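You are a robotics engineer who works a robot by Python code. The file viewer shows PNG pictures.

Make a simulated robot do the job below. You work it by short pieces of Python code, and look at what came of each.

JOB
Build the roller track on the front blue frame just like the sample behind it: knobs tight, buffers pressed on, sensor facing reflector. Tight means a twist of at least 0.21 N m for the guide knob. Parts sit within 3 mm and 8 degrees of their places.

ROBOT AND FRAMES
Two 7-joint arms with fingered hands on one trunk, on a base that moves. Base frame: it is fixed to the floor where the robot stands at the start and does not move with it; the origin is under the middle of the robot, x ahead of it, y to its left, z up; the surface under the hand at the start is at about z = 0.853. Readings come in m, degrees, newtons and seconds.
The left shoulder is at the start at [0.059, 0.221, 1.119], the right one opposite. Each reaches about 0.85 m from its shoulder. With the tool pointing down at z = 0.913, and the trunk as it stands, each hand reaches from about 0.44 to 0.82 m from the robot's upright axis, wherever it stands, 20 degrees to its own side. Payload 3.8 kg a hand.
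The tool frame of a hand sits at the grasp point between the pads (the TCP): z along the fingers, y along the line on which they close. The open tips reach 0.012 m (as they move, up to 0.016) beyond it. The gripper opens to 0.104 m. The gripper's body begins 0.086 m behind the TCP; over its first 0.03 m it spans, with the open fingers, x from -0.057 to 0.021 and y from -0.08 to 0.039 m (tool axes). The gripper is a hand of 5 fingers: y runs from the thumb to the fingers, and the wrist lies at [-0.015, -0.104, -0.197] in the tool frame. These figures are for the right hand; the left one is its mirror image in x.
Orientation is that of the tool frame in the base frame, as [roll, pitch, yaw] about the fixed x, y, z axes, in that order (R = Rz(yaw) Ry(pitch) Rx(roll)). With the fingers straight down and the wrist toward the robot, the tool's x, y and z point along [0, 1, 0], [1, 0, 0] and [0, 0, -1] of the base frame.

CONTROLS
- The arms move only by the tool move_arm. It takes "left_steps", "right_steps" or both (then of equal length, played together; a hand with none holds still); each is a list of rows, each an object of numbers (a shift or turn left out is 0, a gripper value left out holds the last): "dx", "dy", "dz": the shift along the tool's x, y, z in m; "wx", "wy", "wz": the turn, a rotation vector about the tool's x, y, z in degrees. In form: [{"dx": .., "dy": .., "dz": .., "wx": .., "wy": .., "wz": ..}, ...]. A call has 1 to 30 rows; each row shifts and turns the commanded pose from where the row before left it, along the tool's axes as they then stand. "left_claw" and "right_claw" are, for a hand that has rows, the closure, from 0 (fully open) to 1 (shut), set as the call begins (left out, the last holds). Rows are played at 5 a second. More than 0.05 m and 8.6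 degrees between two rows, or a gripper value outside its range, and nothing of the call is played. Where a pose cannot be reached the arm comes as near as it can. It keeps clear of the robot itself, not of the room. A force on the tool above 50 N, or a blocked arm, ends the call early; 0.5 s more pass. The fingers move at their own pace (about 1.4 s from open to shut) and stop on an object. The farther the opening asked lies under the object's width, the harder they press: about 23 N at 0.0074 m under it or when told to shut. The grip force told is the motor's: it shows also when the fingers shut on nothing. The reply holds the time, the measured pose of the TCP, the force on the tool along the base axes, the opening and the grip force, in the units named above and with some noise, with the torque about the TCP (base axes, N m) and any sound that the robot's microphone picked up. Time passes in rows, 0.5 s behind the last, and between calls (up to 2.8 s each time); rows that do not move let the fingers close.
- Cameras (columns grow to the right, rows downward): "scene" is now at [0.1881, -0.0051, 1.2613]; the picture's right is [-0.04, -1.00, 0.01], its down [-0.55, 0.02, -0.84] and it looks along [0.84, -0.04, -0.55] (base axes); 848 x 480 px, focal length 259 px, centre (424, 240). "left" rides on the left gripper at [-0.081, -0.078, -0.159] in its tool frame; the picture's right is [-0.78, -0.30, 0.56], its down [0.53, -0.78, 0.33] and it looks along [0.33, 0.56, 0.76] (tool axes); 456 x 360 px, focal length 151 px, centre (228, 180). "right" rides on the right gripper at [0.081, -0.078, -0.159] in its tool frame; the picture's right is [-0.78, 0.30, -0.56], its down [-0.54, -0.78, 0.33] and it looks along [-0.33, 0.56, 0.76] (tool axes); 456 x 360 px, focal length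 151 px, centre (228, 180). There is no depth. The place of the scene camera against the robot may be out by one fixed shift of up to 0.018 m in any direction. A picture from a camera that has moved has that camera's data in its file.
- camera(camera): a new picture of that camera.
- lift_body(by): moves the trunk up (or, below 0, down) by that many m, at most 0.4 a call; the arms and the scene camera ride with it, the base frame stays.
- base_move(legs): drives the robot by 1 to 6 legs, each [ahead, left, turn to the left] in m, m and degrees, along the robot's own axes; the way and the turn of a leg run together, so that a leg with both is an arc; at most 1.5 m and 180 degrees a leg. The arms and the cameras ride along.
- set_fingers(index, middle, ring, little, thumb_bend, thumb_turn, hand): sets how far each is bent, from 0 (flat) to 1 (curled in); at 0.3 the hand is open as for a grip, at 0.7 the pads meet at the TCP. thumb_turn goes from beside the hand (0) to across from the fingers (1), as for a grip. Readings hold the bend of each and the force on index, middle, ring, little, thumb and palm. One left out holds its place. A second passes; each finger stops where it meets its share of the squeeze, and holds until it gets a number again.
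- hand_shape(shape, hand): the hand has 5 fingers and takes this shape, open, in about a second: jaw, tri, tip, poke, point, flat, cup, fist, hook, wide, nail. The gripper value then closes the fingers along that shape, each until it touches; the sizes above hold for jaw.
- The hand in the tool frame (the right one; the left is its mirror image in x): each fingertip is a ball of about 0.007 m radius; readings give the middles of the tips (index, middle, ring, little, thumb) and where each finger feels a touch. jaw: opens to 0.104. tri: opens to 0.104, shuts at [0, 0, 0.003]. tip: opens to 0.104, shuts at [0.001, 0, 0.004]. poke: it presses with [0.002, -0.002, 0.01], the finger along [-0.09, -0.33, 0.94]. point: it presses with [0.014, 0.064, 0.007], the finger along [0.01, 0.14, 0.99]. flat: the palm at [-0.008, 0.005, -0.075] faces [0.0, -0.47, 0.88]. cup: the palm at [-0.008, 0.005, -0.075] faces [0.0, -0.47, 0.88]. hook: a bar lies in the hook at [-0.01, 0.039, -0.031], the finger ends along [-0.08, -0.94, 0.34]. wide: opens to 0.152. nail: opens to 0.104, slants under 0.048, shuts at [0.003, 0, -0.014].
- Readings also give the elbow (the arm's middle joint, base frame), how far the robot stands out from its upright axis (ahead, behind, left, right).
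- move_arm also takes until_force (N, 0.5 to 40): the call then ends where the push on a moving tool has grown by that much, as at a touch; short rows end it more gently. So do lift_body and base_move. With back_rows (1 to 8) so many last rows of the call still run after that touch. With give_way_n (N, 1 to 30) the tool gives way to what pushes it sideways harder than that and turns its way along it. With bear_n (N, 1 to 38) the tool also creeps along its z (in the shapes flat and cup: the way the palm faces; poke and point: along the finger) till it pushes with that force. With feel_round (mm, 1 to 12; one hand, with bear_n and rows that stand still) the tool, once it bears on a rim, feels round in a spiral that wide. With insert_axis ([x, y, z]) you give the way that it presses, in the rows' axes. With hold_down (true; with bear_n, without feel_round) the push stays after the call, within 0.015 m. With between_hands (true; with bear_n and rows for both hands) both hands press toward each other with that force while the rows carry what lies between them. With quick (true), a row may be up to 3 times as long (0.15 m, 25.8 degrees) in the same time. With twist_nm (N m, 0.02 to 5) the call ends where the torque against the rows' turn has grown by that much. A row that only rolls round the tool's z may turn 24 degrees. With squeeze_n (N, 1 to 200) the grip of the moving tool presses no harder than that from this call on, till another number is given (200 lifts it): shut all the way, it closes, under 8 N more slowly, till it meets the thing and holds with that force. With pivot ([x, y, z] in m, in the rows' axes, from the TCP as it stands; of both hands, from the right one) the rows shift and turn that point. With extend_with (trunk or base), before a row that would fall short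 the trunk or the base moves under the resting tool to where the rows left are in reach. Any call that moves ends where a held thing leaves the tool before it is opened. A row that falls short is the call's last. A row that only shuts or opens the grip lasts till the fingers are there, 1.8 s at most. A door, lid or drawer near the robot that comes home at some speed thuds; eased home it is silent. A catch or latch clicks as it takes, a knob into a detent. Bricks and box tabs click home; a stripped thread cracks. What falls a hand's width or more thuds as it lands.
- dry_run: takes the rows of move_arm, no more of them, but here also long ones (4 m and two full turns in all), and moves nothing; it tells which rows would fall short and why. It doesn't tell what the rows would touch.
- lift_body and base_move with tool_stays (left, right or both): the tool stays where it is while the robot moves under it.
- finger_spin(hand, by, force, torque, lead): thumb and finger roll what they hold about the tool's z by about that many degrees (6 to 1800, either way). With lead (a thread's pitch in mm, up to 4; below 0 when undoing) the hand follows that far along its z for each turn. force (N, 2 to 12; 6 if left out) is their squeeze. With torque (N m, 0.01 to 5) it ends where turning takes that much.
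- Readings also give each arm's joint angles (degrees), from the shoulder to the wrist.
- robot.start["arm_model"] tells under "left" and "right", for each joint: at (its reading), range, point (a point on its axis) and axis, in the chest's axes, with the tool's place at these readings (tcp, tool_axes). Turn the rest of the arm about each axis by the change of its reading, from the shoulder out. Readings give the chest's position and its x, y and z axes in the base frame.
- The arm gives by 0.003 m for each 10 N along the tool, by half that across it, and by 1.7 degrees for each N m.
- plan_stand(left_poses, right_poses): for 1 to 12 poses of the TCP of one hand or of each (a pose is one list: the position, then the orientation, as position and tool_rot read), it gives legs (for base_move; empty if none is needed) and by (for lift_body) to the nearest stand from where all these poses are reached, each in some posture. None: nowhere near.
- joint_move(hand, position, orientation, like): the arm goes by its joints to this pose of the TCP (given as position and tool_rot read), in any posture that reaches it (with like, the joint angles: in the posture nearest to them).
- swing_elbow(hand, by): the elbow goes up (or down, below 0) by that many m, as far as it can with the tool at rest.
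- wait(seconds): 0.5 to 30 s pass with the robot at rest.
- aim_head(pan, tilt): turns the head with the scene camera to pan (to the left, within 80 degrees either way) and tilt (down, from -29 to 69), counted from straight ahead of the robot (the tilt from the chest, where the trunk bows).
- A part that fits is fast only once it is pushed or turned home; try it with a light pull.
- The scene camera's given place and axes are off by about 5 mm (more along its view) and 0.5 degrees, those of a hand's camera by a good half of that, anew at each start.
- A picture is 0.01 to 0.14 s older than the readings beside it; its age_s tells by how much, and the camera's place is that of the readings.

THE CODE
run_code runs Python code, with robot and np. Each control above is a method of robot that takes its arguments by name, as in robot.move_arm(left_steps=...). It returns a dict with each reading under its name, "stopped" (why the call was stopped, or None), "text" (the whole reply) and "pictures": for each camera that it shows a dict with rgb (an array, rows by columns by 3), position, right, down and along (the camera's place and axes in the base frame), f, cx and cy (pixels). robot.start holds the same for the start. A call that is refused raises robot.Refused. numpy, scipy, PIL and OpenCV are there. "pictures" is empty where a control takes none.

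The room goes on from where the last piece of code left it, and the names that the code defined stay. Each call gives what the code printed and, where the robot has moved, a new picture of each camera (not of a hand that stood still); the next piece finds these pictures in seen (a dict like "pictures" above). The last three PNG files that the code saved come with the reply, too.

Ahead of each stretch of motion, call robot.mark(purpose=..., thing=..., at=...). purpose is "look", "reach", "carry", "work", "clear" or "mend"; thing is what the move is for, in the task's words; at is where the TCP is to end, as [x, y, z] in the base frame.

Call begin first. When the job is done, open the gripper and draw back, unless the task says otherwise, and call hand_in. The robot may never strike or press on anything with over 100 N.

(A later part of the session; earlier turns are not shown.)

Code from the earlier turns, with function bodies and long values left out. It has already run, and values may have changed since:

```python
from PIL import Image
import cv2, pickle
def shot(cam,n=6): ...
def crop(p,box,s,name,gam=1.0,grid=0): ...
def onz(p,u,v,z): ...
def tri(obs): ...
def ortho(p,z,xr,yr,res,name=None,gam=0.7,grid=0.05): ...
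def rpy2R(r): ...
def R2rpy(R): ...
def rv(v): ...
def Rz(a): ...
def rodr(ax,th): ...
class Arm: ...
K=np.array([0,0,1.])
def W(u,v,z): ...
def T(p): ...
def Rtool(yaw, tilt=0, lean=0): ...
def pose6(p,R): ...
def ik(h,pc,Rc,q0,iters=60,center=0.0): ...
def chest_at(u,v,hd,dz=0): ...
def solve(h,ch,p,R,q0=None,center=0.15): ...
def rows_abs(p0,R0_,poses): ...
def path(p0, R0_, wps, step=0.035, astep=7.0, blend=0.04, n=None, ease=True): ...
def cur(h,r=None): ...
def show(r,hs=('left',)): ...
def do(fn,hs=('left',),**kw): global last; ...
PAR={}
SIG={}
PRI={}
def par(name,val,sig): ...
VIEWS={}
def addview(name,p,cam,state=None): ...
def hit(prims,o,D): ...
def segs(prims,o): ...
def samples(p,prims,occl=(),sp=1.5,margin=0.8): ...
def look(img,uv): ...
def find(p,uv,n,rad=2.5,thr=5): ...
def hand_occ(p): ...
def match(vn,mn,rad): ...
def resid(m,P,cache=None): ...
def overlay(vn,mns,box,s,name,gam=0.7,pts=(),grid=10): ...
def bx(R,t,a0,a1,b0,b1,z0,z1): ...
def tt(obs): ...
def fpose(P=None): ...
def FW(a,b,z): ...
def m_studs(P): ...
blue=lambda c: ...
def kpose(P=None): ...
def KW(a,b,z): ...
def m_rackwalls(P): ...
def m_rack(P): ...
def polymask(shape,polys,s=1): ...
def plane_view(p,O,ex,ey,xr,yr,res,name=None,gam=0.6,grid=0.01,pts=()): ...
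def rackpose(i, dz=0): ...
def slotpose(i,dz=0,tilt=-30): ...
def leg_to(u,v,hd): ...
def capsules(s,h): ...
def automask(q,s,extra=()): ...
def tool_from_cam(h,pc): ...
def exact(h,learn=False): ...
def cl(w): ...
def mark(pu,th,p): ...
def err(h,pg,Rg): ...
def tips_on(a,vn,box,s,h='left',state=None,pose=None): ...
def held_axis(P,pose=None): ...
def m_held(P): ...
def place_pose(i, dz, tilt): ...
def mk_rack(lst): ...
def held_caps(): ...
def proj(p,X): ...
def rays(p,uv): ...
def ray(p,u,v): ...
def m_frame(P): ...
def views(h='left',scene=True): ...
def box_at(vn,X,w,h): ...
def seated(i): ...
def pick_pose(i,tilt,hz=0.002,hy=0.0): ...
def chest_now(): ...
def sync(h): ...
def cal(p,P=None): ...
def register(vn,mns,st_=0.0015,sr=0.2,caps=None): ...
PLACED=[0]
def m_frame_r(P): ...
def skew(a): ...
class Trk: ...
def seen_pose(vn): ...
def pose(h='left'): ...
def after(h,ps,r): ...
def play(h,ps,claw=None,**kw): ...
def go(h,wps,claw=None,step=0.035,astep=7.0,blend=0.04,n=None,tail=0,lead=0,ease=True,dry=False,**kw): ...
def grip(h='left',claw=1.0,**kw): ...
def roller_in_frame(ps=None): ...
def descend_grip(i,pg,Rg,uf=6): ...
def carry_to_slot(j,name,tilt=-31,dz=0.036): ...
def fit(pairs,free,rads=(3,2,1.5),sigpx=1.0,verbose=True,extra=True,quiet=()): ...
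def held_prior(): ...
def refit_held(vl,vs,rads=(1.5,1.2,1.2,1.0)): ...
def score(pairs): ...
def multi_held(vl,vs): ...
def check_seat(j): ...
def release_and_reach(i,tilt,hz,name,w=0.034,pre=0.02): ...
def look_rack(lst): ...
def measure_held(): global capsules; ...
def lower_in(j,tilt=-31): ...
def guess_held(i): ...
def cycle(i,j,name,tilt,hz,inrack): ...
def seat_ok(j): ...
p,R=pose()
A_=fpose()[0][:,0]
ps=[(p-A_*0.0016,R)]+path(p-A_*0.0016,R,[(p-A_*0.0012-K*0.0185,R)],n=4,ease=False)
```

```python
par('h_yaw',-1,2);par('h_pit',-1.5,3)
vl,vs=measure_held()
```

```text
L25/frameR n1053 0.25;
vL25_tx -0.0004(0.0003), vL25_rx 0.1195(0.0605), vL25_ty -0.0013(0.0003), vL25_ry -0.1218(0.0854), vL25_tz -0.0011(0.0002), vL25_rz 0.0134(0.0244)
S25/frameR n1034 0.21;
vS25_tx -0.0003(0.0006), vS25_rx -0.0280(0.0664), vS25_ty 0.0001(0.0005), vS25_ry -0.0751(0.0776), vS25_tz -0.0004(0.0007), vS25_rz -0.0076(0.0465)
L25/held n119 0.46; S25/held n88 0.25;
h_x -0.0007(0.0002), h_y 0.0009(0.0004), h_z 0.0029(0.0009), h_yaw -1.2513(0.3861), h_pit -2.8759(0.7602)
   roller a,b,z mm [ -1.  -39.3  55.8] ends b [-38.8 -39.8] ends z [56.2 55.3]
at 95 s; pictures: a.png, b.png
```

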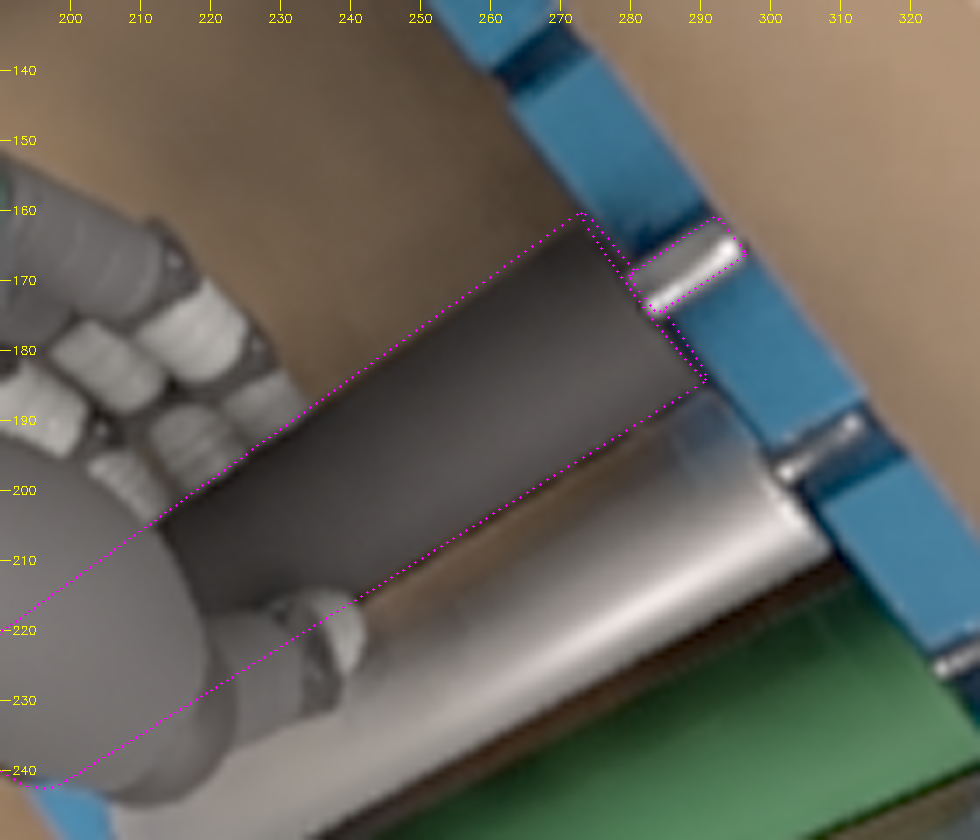

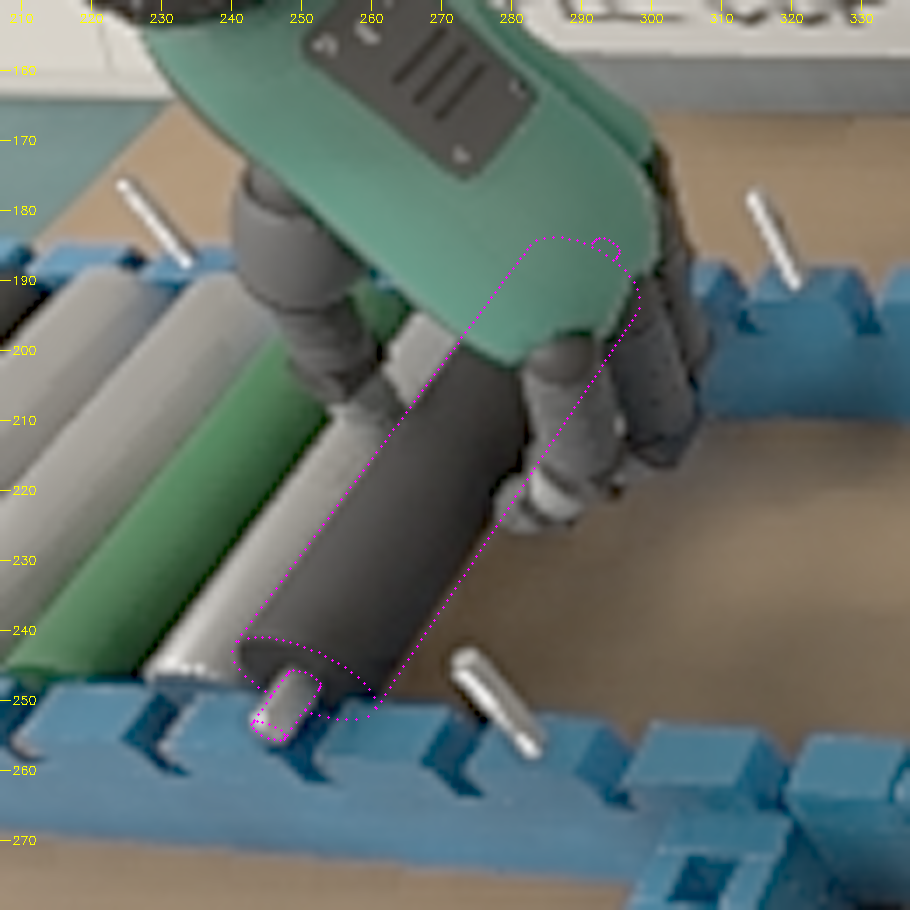

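```python
def place_pose(i,dz,tilt):
    Rr=Rtool(-90+PAR['f_yaw'],tilt);R=Rr@rv([0,PAR['h_pit'],PAR['h_yaw']]).T
    c=FW(-0.0005,(4-i)*PAR['f_p']-0.0002,0.0393+dz)
    return c-R@np.array([PAR['h_x'],PAR['h_y'],PAR['h_z']]),R
p1,R1=place_pose(5,0.0155,-33);p2,R2=place_pose(5,-0.0015,-33)
play('left',[(p1,R1)]+path(p1,R1,[(p2,R2)],n=4,ease=False),until_force=4.5);roller_in_frame()
if seat_ok(5):
    PLACED.append(5)
    vl,vs=cycle(5,6,'steel roller',-16,0.0015,[3,4,5])
else: check_seat(5)
```

```text
t 96.8 stopped: stopped in row 5 (left hand): the force on the tool changed by as much as was asked; the commanded pose now lies on the row's line, as far along as the tool got
left uvz [0.5375 0.1692 0.8985] rpy [-147.0, -1.4, 5.5] F [-0.5, -2.0, -2.6] Tq [-0.04, -0.02, 0.08] w 0.0251 g 23.2 ff [13.2, 6.2, 3.0, 0.0, 19.7, 0.0]
   q [96.8, 101.4, -85.2, 120.4, 93.9, -87.4, -57.5] elbow [0.259 0.313 1.116]
   extra {'left_touch': [[-0.0069, 0.0183, 0.0044], [0.0117, 0.0184, 0.0026], [0.0271, 0.0167, 0.001], None, [0.0006, -0.013, 0.0034]], "left joints allow a turn about the tool's z of": [50.0, -60.0], 'stopped in row 5 (left hand)': "the force on the tool changed by as much as was asked; the commanded pose now lies on the row's line, as far along as the tool got"}
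   trk [0.537  0.1694 0.8987] innov [0.1 0.1 0.4] [-0.03  0.33 -0.14]
   roller a,b,z mm [ -0.5 -40.1  42.4] ends b [-40.1 -40.2] ends z [42.5 42.4]
   measured z 0.0422
t 101.0 stopped: None
left uvz [ 0.5158 -0.404   0.9129] rpy [-163.9, 0.0, 8.1] F [-0.5, 0.2, 0.3] Tq [0.01, -0.02, 0.0] w 0.0327 g 0.0 ff [0.0, 0.1, 0.0, 0.0, 0.1, 0.1]
   q [98.9, 11.0, -85.2, 84.6, 88.3, -73.5, -0.4] elbow [ 0.495 -0.031  1.109]
   extra {"left joints allow a turn about the tool's z of": [70.0, -120.0]}
   trk [ 0.5165 -0.4035  0.9128] innov [-1.3  0.5  0.4] [ 0.1   0.   -0.18]
L26/rackN n1293 0.25;
vL26_tx -0.0003(0.0003), vL26_rx -0.0741(0.0984), vL26_ty -0.0001(0.0004), vL26_ry 0.0803(0.0920), vL26_tz -0.0004(0.0002), vL26_rz -0.0129(0.0282)
seen-trk [-0.7  0.6 -0.4]
t 102.3 stopped: None
left uvz [ 0.5184 -0.3997  0.8932] rpy [-163.9, 0.0, 8.1] F [-0.2, -0.2, 0.2] Tq [0.01, 0.02, 0.01] w 0.0327 g 0.1 ff [0.1, 0.2, 0.0, 0.0, 0.0, 0.0]
   q [97.1, 11.9, -86.1, 85.3, 86.8, -72.0, -0.7] elbow [ 0.496 -0.026  1.097]
   extra {"left joints allow a turn about the tool's z of": [70.0, -120.0]}
   trk [ 0.5176 -0.3986  0.8933] innov [ 1.  -1.  -0.1] [ 0.1   0.   -0.18]
t 103.5 stopped: None
left uvz [ 0.5183 -0.3994  0.8927] rpy [-163.9, 0.1, 8.0] F [0.1, -2.4, 0.5] Tq [0.0, 0.02, -0.06] w 0.0228 g 23.3 ff [13.2, 6.9, 3.1, 0.1, 21.2, 0.0]
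   q [97.0, 12.1, -86.1, 85.4, 86.8, -71.9, -0.9] elbow [ 0.496 -0.025  1.098]
   extra {'left_mean force': [-0.02, -1.97, -0.16], 'left_touch': [[-0.0062, 0.0161, 0.0039], [0.0102, 0.0178, 0.004], [0.0286, 0.0173, 0.0014], None, [0.0003, -0.0155, 0.0026]], 'right_mean force': [0.0, -0.17, 0.04], "left joints allow a turn about the tool's z of": [70.0, -120.0]}
   trk [ 0.5177 -0.3987  0.8931] innov [ 0.5 -0.5 -0.6] [ 0.09  0.1  -0.26]
   tips [[-0.0054, 0.0211, 0.0042], [0.0104, 0.021, 0.0036], [0.0281, 0.0225, 0.0002], [0.0421, 0.0155, -0.0135], [-0.0001, -0.019, 0.0035]]
   centre in tool [-0.0003 -0.0004  0.0014]
t 107.4 stopped: None
left uvz [0.5354 0.1292 0.9317] rpy [-147.1, -0.9, 5.7] F [-0.5, 0.4, -1.5] Tq [0.01, -0.01, -0.02] w 0.0223 g 22.8 ff [13.5, 7.0, 2.5, 0.0, 21.9, 0.0]
   q [92.5, 96.0, -76.3, 122.0, 96.5, -91.5, -49.9] elbow [0.285 0.305 1.126]
   extra {'left_touch': [[-0.0051, 0.0167, 0.0043], [0.011, 0.0159, 0.0037], [0.0272, 0.016, 0.0017], None, [-0.0002, -0.0147, 0.003]], "left joints allow a turn about the tool's z of": [50.0, -60.0]}
   trk [0.5361 0.1295 0.9312] innov [-1.3  1.7  0.3] [-0.12  0.22  0.31]
L27/frameR n836 0.25;
vL27_tx -0.0002(0.0004), vL27_rx 0.1239(0.0807), vL27_ty -0.0010(0.0004), vL27_ry -0.1657(0.0953), vL27_tz -0.0006(0.0002), vL27_rz -0.0703(0.0306)
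S27/frameR n982 0.22;
vS27_tx -0.0006(0.0006), vS27_rx -0.0305(0.0676), vS27_ty 0.0001(0.0005), vS27_ry -0.0943(0.0795), vS27_tz -0.0002(0.0008), vS27_rz -0.0239(0.0476)
L27/held n102 0.18; S27/held n97 0.31;
h_x -0.0009(0.0003), h_y -0.0012(0.0003), h_z 0.0019(0.0007), h_yaw -1.9495(0.3579), h_pit -1.8883(0.7475)
   roller a,b,z mm [ -2.  -78.3  76.7] ends b [-78.2 -78.3] ends z [75.9 77.4]
at 107 s; pictures: scene, left, a.png, b.png
```

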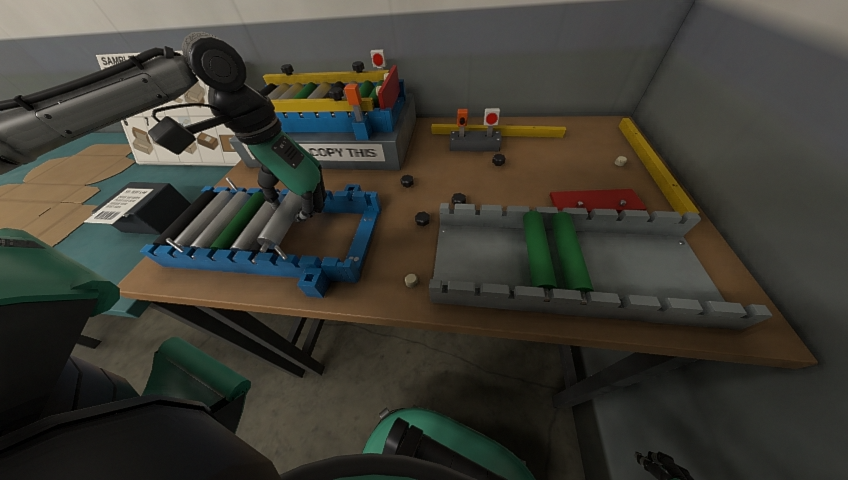

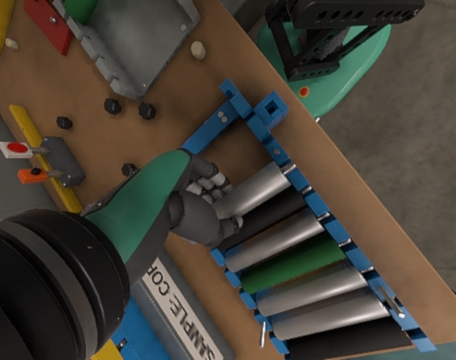

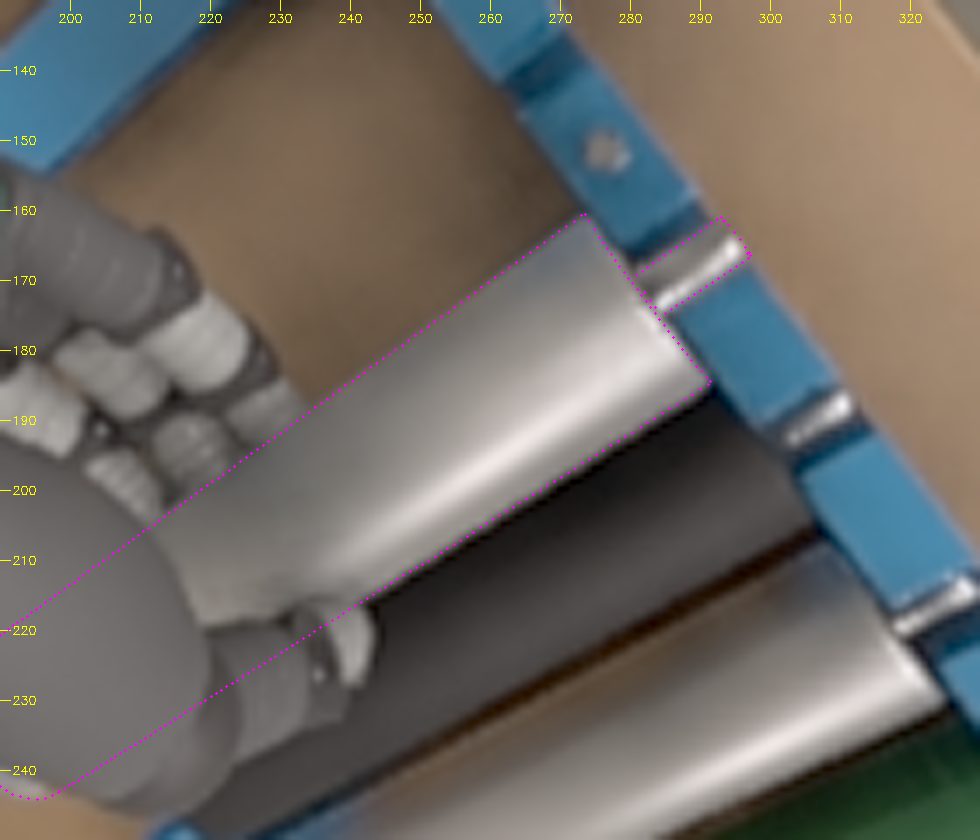

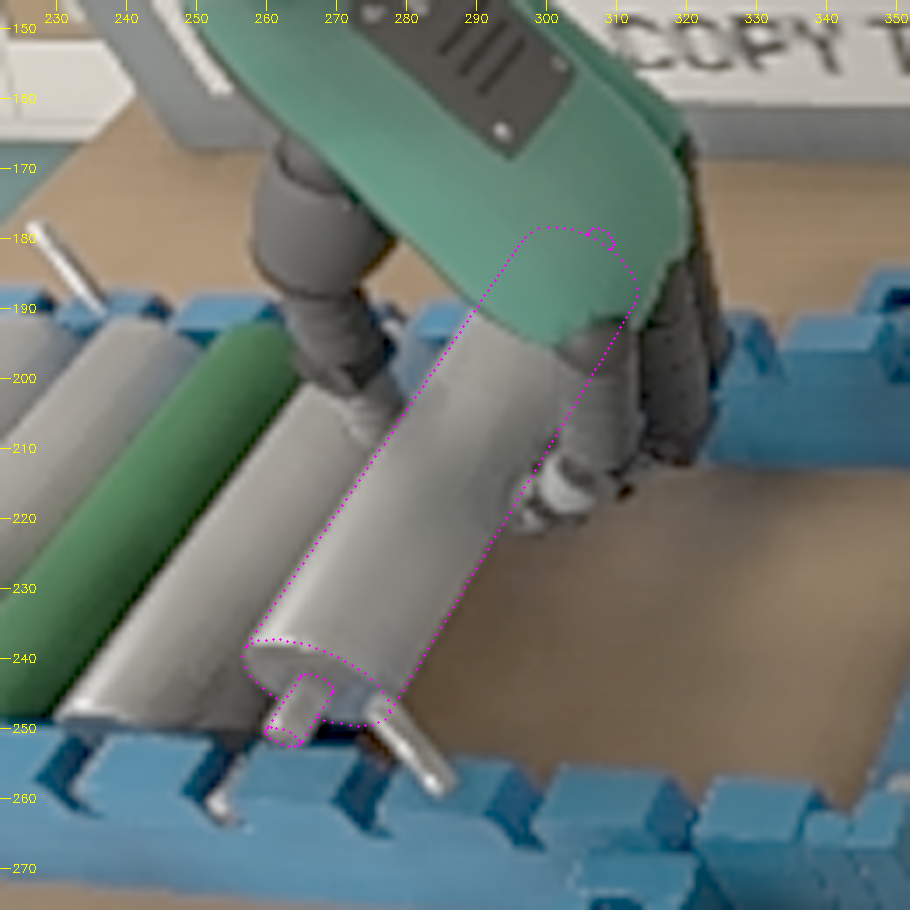

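```python
lower_in(6,-33)
if seat_ok(6):
    PLACED.append(6)
    vl,vs=cycle(4,7,'green roller',-18,0.0015,[3,4])
else: check_seat(6)
```

```text
t 109.5 stopped: None
left uvz [0.5383 0.1269 0.8922] rpy [-147.0, -0.7, 5.5] F [-0.8, 0.1, 1.4] Tq [0.0, -0.01, 0.02] w 0.0223 g 23.0 ff [13.2, 6.4, 1.8, 0.0, 22.8, 0.0]
   q [88.4, 95.5, -79.3, 121.8, 93.2, -85.5, -50.3] elbow [0.287 0.304 1.122]
   extra {'left_touch': [[-0.0051, 0.0154, 0.004], [0.0111, 0.0157, 0.0041], [0.0264, 0.0156, 0.0015], None, [-0.0008, -0.0149, 0.0035]], "left joints allow a turn about the tool's z of": [120.0, -60.0]}
   trk [0.5378 0.128  0.8921] innov [ 1.1 -0.5  0.2] [-0.02 -0.18 -0.09]
   roller a,b,z mm [ -0.2 -80.3  37.8] ends b [-80.3 -80.3] ends z [37.8 37.9]
   measured z 0.0379
t 113.3 stopped: None
left uvz [ 0.5178 -0.3586  0.9123] rpy [-161.9, 0.0, 8.2] F [-0.6, 0.6, 0.2] Tq [-0.02, 0.01, 0.02] w 0.0319 g 0.1 ff [0.0, 0.0, 0.0, 0.1, 0.0, 0.0]
   q [96.9, 18.4, -84.6, 92.0, 87.5, -75.7, -0.4] elbow [0.497 0.008 1.107]
   extra {"left joints allow a turn about the tool's z of": [80.0, -140.0]}
   trk [ 0.518  -0.3571  0.9123] innov [ 2. -1.  0.] [ 0.1   0.   -0.08]
L28/rackN n1219 0.21;
vL28_tx -0.0016(0.0003), vL28_rx -0.1495(0.0766), vL28_ty 0.0001(0.0003), vL28_ry 0.0723(0.0873), vL28_tz -0.0001(0.0002), vL28_rz -0.0268(0.0245)
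seen-trk [ 0.2  0.4 -0. ]
t 114.8 stopped: None
left uvz [ 0.5168 -0.3515  0.893 ] rpy [-162.0, 0.0, 8.3] F [0.3, -0.7, -0.6] Tq [-0.02, -0.01, 0.01] w 0.0319 g 0.2 ff [0.4, 0.2, 0.1, 0.0, 0.0, 0.0]
   q [95.1, 19.8, -85.6, 93.8, 85.7, -74.1, -0.1] elbow [0.495 0.016 1.099]
   extra {'left_touch': [[-0.0058, 0.018, 0.0051], None, None, None, None], "left joints allow a turn about the tool's z of": [90.0, -140.0]}
   trk [ 0.5169 -0.3505  0.8931] innov [-0.1 -0.2 -0.8] [ 0.   -0.    0.02]
t 115.9 stopped: None
left uvz [ 0.5167 -0.3517  0.8928] rpy [-162.0, 0.1, 8.0] F [-0.5, -1.8, 0.1] Tq [-0.02, 0.0, -0.13] w 0.0237 g 23.5 ff [12.4, 6.5, 3.8, 0.1, 21.0, 0.0]
   q [95.0, 19.8, -85.6, 93.7, 85.8, -74.1, -0.3] elbow [0.495 0.016 1.099]
   extra {'left_mean force': [0.43, -1.17, 0.1], 'left_touch': [[-0.0057, 0.0171, 0.0046], [0.0106, 0.0167, 0.0047], [0.028, 0.0163, 0.0001], None, [-0.0002, -0.0147, 0.0027]], 'right_mean force': [-0.46, 0.01, -0.01], "left joints allow a turn about the tool's z of": [90.0, -140.0]}
   trk [ 0.5168 -0.3506  0.8929] innov [-0.2 -0.4 -0.9] [-0.01  0.1  -0.28]
   tips [[-0.006, 0.0209, 0.004], [0.0113, 0.0209, 0.0045], [0.0282, 0.0203, 0.0], [0.0429, 0.0167, -0.0115], [-0.0001, -0.0195, 0.003]]
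   centre in tool [ 0.0001 -0.0003  0.0012]
t 119.4 stopped: None
left uvz [0.5365 0.0889 0.9318] rpy [-147.1, -1.2, 5.3] F [-0.2, 0.2, -2.3] Tq [0.01, 0.0, -0.03] w 0.0231 g 22.4 ff [12.5, 7.1, 3.8, 0.1, 22.3, 0.1]
   q [91.9, 90.3, -76.3, 123.9, 95.3, -91.0, -43.0] elbow [0.313 0.298 1.124]
   extra {'left_touch': [[-0.0057, 0.0172, 0.0047], [0.0109, 0.0164, 0.0034], [0.0265, 0.0165, 0.0002], None, [0.0015, -0.0145, 0.0028]], "left joints allow a turn about the tool's z of": [120.0, -50.0]}
   trk [0.5369 0.0894 0.9314] innov [-0.1  0.7  0.7] [-0.13 -0.08 -0.09]
L29/frameR n790 0.26;
vL29_tx -0.0011(0.0004), vL29_rx -0.0292(0.0970), vL29_ty -0.0010(0.0004), vL29_ry -0.0549(0.0966), vL29_tz -0.0011(0.0003), vL29_rz -0.0955(0.0329)
S29/frameR n936 0.23;
vS29_tx -0.0005(0.0007), vS29_rx -0.0251(0.0687), vS29_ty -0.0000(0.0005), vS29_ry -0.0985(0.0852), vS29_tz -0.0005(0.0008), vS29_rz -0.0250(0.0477)
L29/held n102 0.15; S29/held n99 0.30;
h_x -0.0009(0.0003), h_y -0.0002(0.0003), h_z 0.0028(0.0008), h_yaw -1.4323(0.3000), h_pit -0.7719(0.6916)
   roller a,b,z mm [  -1.8 -119.1   75.3] ends b [-117.3 -121. ] ends z [73.4 77.2]
at 119 s; pictures: scene, left, a.png, b.png
```

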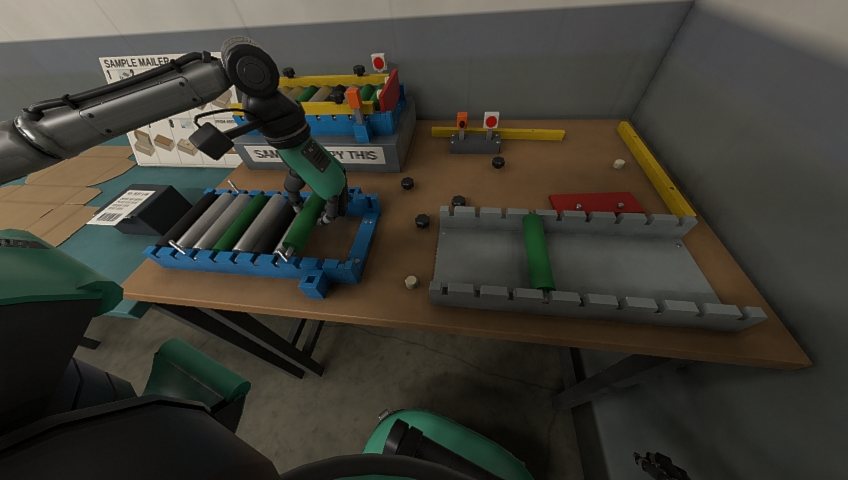

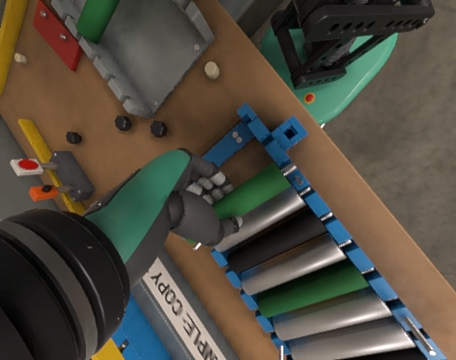

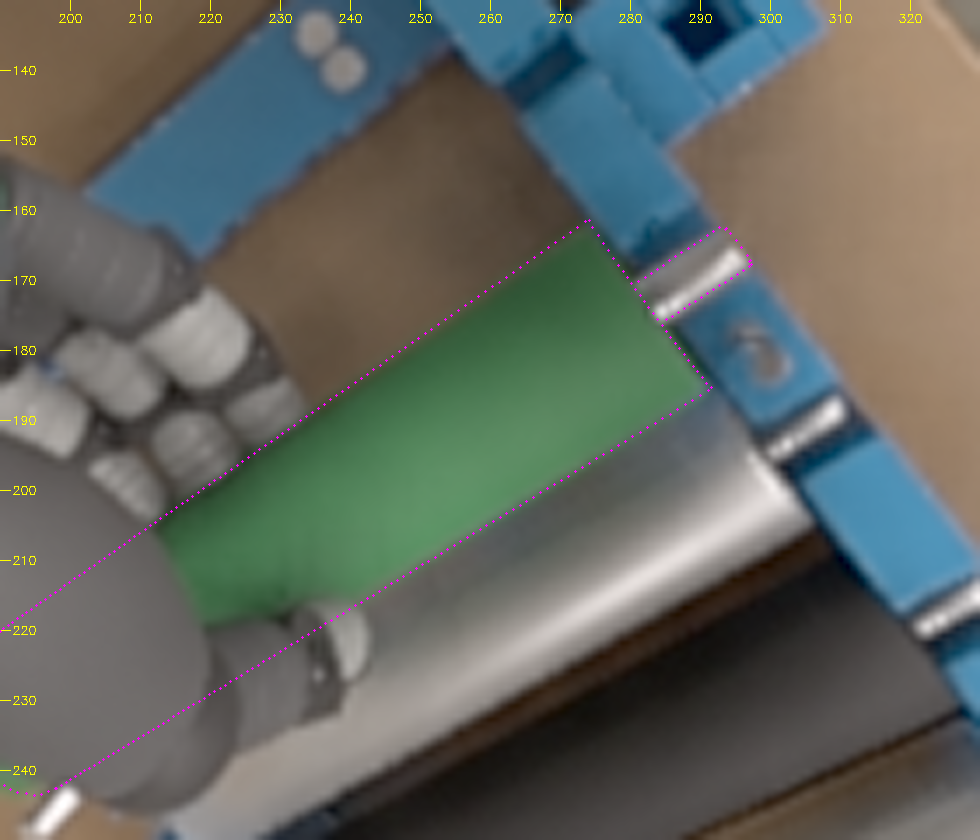

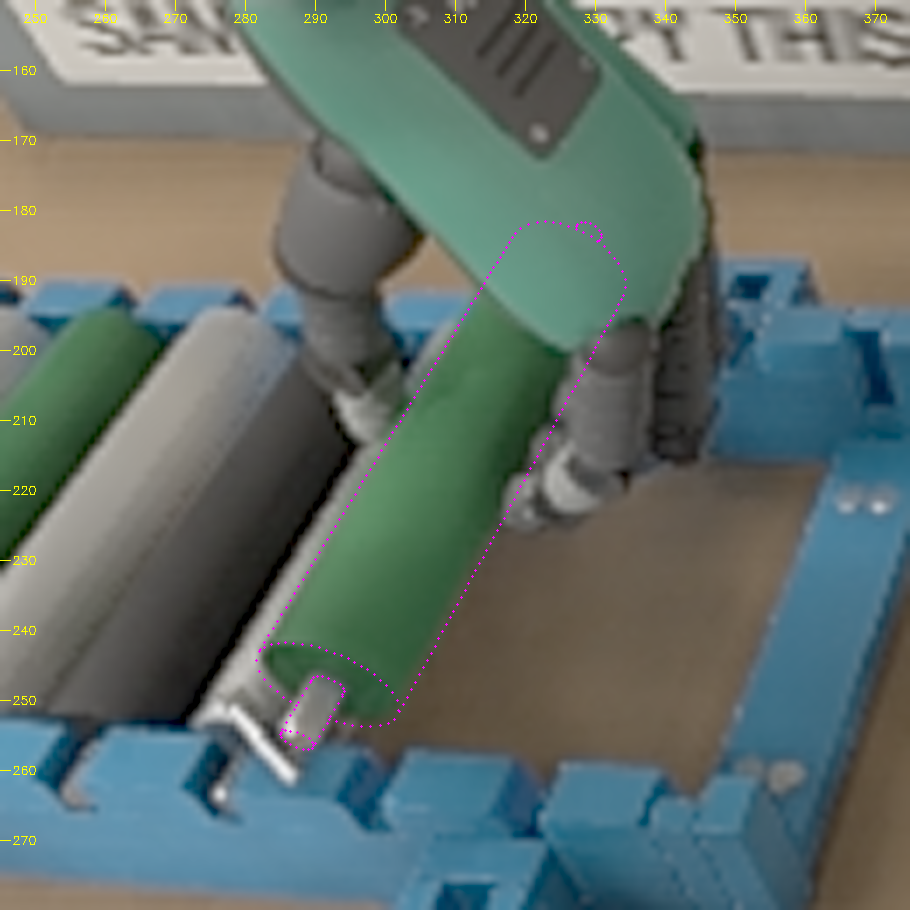

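```python
lower_in(7,-33)
if seat_ok(7):
    PLACED.append(7)
    vl,vs=cycle(3,8,'green roller',-25,0.0015,[3])
else: check_seat(7)
```

```text
t 121.6 stopped: None
left uvz [0.5378 0.0871 0.8941] rpy [-147.1, 0.3, 6.6] F [0.4, 0.2, -1.5] Tq [0.01, 0.04, 0.0] w 0.0233 g 23.2 ff [12.7, 6.7, 3.1, 0.0, 22.4, 0.1]
   q [87.7, 89.2, -78.9, 122.5, 92.3, -86.5, -42.2] elbow [0.315 0.297 1.121]
   extra {'left_touch': [[-0.0059, 0.0173, 0.0044], [0.0104, 0.0157, 0.0033], [0.0271, 0.0161, 0.0002], None, [0.0002, -0.0148, 0.0028]], "left joints allow a turn about the tool's z of": [140.0, -60.0]}
   trk [0.5379 0.0883 0.8935] innov [-0.5 -0.7  0.2] [-0.09  0.17 -0.03]
   roller a,b,z mm [  -0.6 -120.3   37.8] ends b [-120.3 -120.3] ends z [37.9 37.8]
   measured z 0.0385
t 125.0 stopped: None
left uvz [ 0.5164 -0.3139  0.9123] rpy [-154.9, 0.0, 8.4] F [-0.4, -0.6, -0.5] Tq [0.02, -0.01, -0.03] w 0.0323 g 0.1 ff [0.1, 0.0, 0.0, 0.0, 0.1, 0.0]
   q [97.7, 21.8, -85.0, 95.8, 88.4, -82.4, 0.3] elbow [0.497 0.026 1.112]
   extra {"left joints allow a turn about the tool's z of": [90.0, -140.0]}
   trk [ 0.5164 -0.312   0.9117] innov [-0.3 -2.   0.8] [0.1  0.   0.12]
L30/rackN n1212 0.21;
vL30_tx 0.0001(0.0003), vL30_rx 0.0330(0.0536), vL30_ty -0.0002(0.0003), vL30_ry -0.0149(0.0784), vL30_tz -0.0005(0.0002), vL30_rz 0.0042(0.0214)
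seen-trk [-0.2 -0.4 -0.1]
t 126.5 stopped: None
left uvz [ 0.517  -0.302   0.8943] rpy [-155.0, 0.0, 8.4] F [-0.2, -0.4, -0.8] Tq [0.01, 0.01, 0.03] w 0.0325 g 0.0 ff [0.3, 0.4, 0.0, 0.0, 0.0, 0.1]
   q [95.8, 24.0, -86.0, 97.9, 86.7, -80.8, 0.1] elbow [0.498 0.034 1.103]
   extra {'left_touch': [[-0.0063, 0.0177, 0.0029], [0.0113, 0.0179, 0.0029], None, None, None], "left joints allow a turn about the tool's z of": [90.0, -150.0]}
   trk [ 0.5165 -0.3025  0.8933] innov [0.2 0.8 0.4] [ 0.   -0.    0.12]
t 127.8 stopped: None
left uvz [ 0.5153 -0.3024  0.8934] rpy [-155.0, 0.3, 8.3] F [-0.4, 0.4, 0.8] Tq [-0.01, 0.08, -0.09] w 0.0257 g 23.0 ff [10.3, 6.3, 3.1, 0.0, 20.6, 0.0]
   q [95.8, 24.0, -85.9, 97.9, 86.8, -80.9, -0.1] elbow [0.498 0.034 1.103]
   extra {'left_mean force': [0.23, -0.19, -0.01], 'left_touch': [[-0.0056, 0.0178, 0.003], [0.0107, 0.0178, 0.0033], [0.027, 0.0181, 0.0009], None, [0.0001, -0.0144, 0.003]], 'right_mean force': [-0.02, -0.06, 0.03], "left joints allow a turn about the tool's z of": [90.0, -150.0]}
   trk [ 0.5164 -0.3024  0.8933] innov [-0.4  0.8 -0.2] [-0.    0.3   0.01]
   tips [[-0.006, 0.022, 0.004], [0.0104, 0.023, 0.0039], [0.0284, 0.023, -0.0001], [0.0433, 0.0189, -0.0123], [0.0003, -0.0179, 0.0031]]
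   centre in tool [0.     0.0003 0.0014]
t 130.9 stopped: None
left uvz [0.5383 0.0476 0.9308] rpy [-147.0, -1.1, 5.2] F [0.1, 0.5, -1.4] Tq [0.03, 0.01, 0.01] w 0.0252 g 22.7 ff [11.5, 6.1, 3.0, 0.0, 19.3, 0.0]
   q [93.6, 83.7, -77.8, 124.1, 94.3, -91.5, -36.3] elbow [0.338 0.28  1.12 ]
   extra {'left_touch': [[-0.0075, 0.0188, 0.0039], [0.0104, 0.0176, 0.0026], [0.0282, 0.0167, 0.0018], None, [-0.0011, -0.0134, 0.0025]], "left joints allow a turn about the tool's z of": [140.0, -50.0]}
   trk [0.5378 0.0492 0.9309] innov [ 0.8 -0.6 -1.8] [-0.03  0.02 -0.19]
L31/frameR n661 0.24;
vL31_tx -0.0005(0.0004), vL31_rx 0.0513(0.1050), vL31_ty 0.0002(0.0004), vL31_ry -0.0746(0.0936), vL31_tz 0.0001(0.0004), vL31_rz -0.0128(0.0395)
S31/frameR n894 0.22;
vS31_tx -0.0002(0.0007), vS31_rx -0.0235(0.0751), vS31_ty 0.0001(0.0005), vS31_ry -0.0957(0.0925), vS31_tz -0.0005(0.0008), vS31_rz -0.0008(0.0486)
L31/held n104 0.18; S31/held n96 0.42;
h_x -0.0004(0.0003), h_y 0.0009(0.0004), h_z 0.0028(0.0009), h_yaw -2.2034(0.3621), h_pit -1.9216(0.7944)
   roller a,b,z mm [  -0.4 -159.7   73.8] ends b [-159.7 -159.8] ends z [72.8 74.9]
at 131 s; pictures: scene, left, a.png, b.png
```

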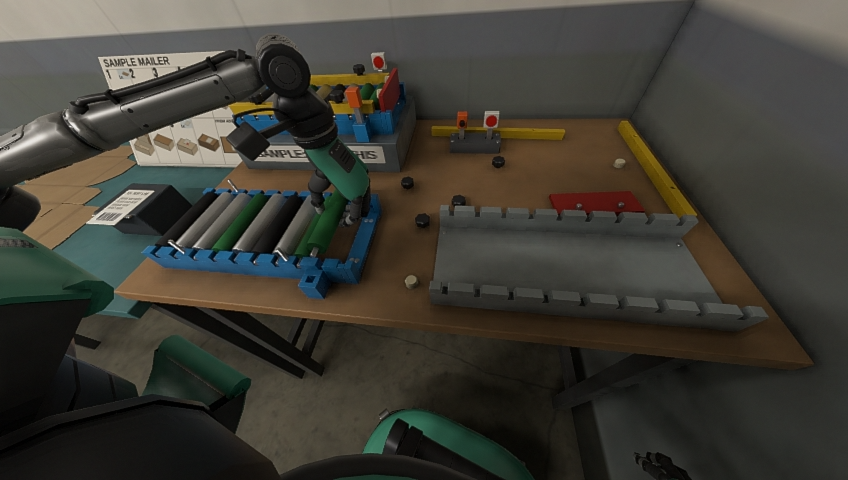

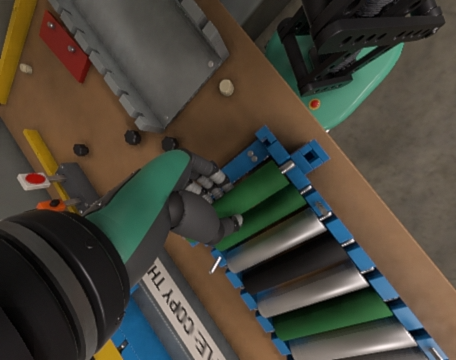

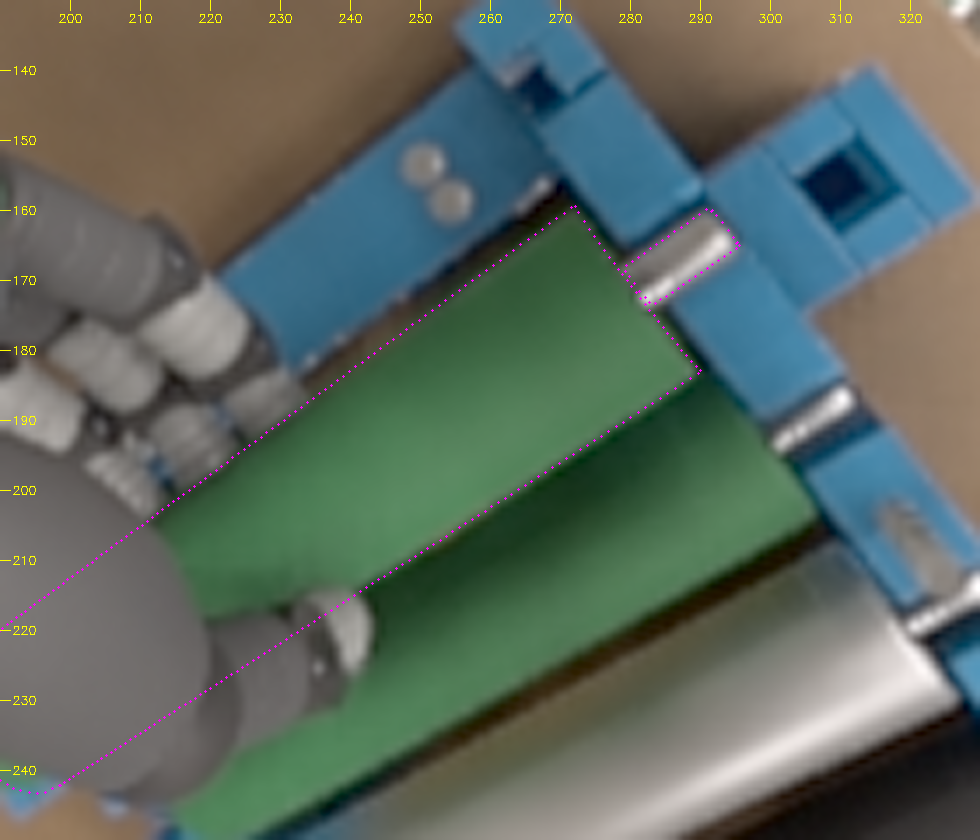

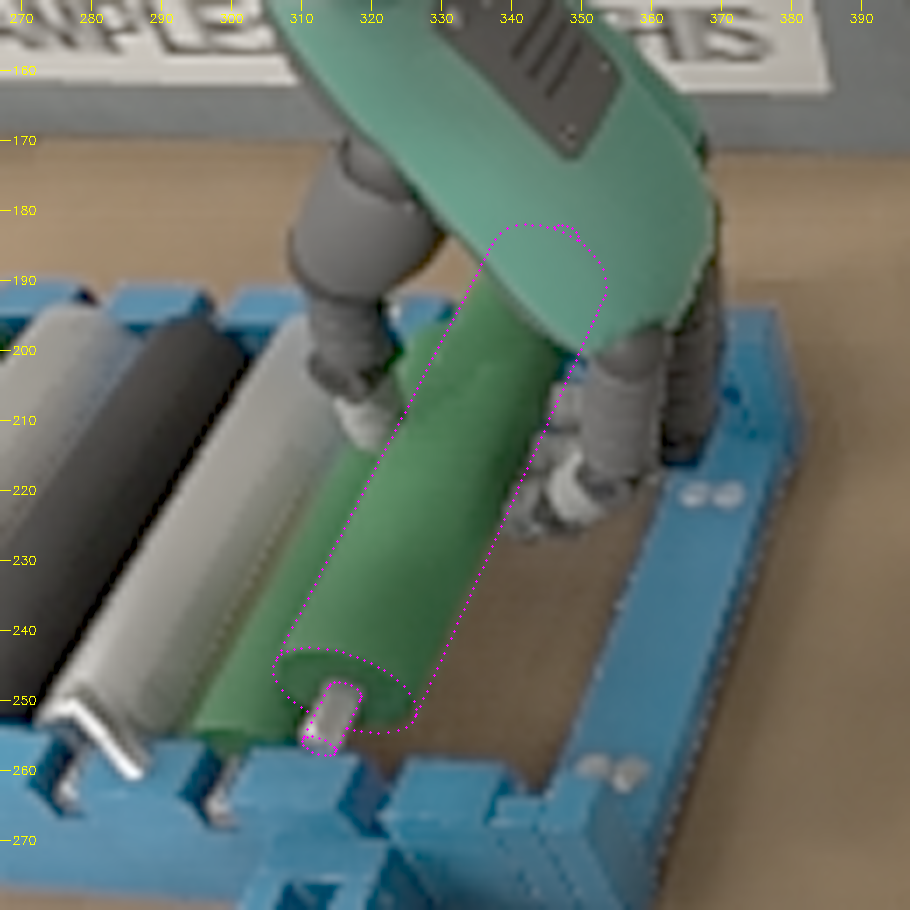

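```python
lower_in(8,-33);print(seat_ok(8));PLACED.append(8)
vl,vs=views()
def montage(items,name,cols=3,gam=0.6):
    # items: (view, world point, half size in m)
    tiles=[]
    for it in items:
        vn,X,hs=it[:3];mods=it[3] if len(it)>3 else []
        p=cal(VIEWS[vn]);d=(X-p['position'])@p['along'];w=int(max(16,2*hs*p['f']/d));w=min(w,350)
        b=box_at(vn,X,w,w);s=max(1,int(round(480/w)))
        a=overlay(vn,mods,b,s,'/tmp/t.png',gam=gam,grid=10 if w<120 else 20);a=cv2.resize(a,(480,480),interpolation=cv2.INTER_AREA if a.shape[0]>480 else cv2.INTER_LINEAR)
        cv2.putText(a,vn,(400,470),0,0.7,(0,255,255),2);tiles.append(a)
    while len(tiles)%cols: tiles.append(np.zeros((480,480,3),np.uint8))
    Image.fromarray(np.concatenate([np.concatenate(tiles[i:i+cols],1) for i in range(0,len(tiles),cols)],0)).save(name)
def best_views(X,n=6,cams=('left','right','scene'),minang=0):
    out=[]
    for vn,q in VIEWS.items():
        if q['cam'] not in cams or vn=='L6f': continue
        p=cal(q);d=(X-p['position'])@p['along']
        if d<0.03: continue
        u,v=proj(p,X)[0];H,Wd=q['rgb'].shape[:2]
        if 8<u<Wd-8 and 8<v<H-8 and not ('mask' in q and q['mask'][int(v),int(u)]): out.append((p['f']/d,vn))
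    out.sort(reverse=True);return [v for s,v in out[:n]]
Xp=W(0.665,-0.44,0.86);print(best_views(Xp,12))
montage([(v,Xp,0.1) for v in ['L8','L11','L18','L26','L28','S31']],'a.png')
Xs=W(0.88,0.02,0.97)
montage([(v,Xs,0.09) for v in ['L6','L9','L12','S1','S6','R0']],'b.png')
Xh=W(0.88,-0.2,0.89);print(best_views(Xh,12))
montage([(v,Xh,0.1) for v in ['L0','R0','L27','L29','L21','S31']],'c.png')
```

```text
t 133.2 stopped: None
left uvz [0.5362 0.0505 0.8946] rpy [-147.2, -0.5, 5.5] F [-0.1, -0.9, -0.4] Tq [-0.03, 0.0, 0.05] w 0.0257 g 23.1 ff [12.0, 6.8, 2.7, 0.0, 20.3, 0.1]
   q [89.6, 84.0, -80.1, 124.1, 91.0, -86.8, -36.6] elbow [0.339 0.284 1.117]
   extra {'left_touch': [[-0.0071, 0.0174, 0.003], [0.0098, 0.0181, 0.0034], [0.0274, 0.0171, 0.0025], None, [0.0007, -0.0131, 0.0023]], "left joints allow a turn about the tool's z of": [160.0, -50.0]}
   trk [0.5376 0.0495 0.8942] innov [-1.3  0.7  0.9] [-0.21 -0.08  0.14]
   roller a,b,z mm [  -0.8 -160.    38. ] ends b [-160. -160.] ends z [38. 38.]
   measured z 0.0384
True
['L8', 'L11', 'L18', 'S26', 'S24', 'S22', 'S21', 'S25', 'S23', 'L32', 'S18', 'S17']
['L17', 'L19', 'L21', 'S21', 'S24', 'S22', 'S25', 'S23', 'S17', 'S19', 'S16', 'S13']
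at 133 s; pictures: scene, left, b.png, t.png, c.png
```

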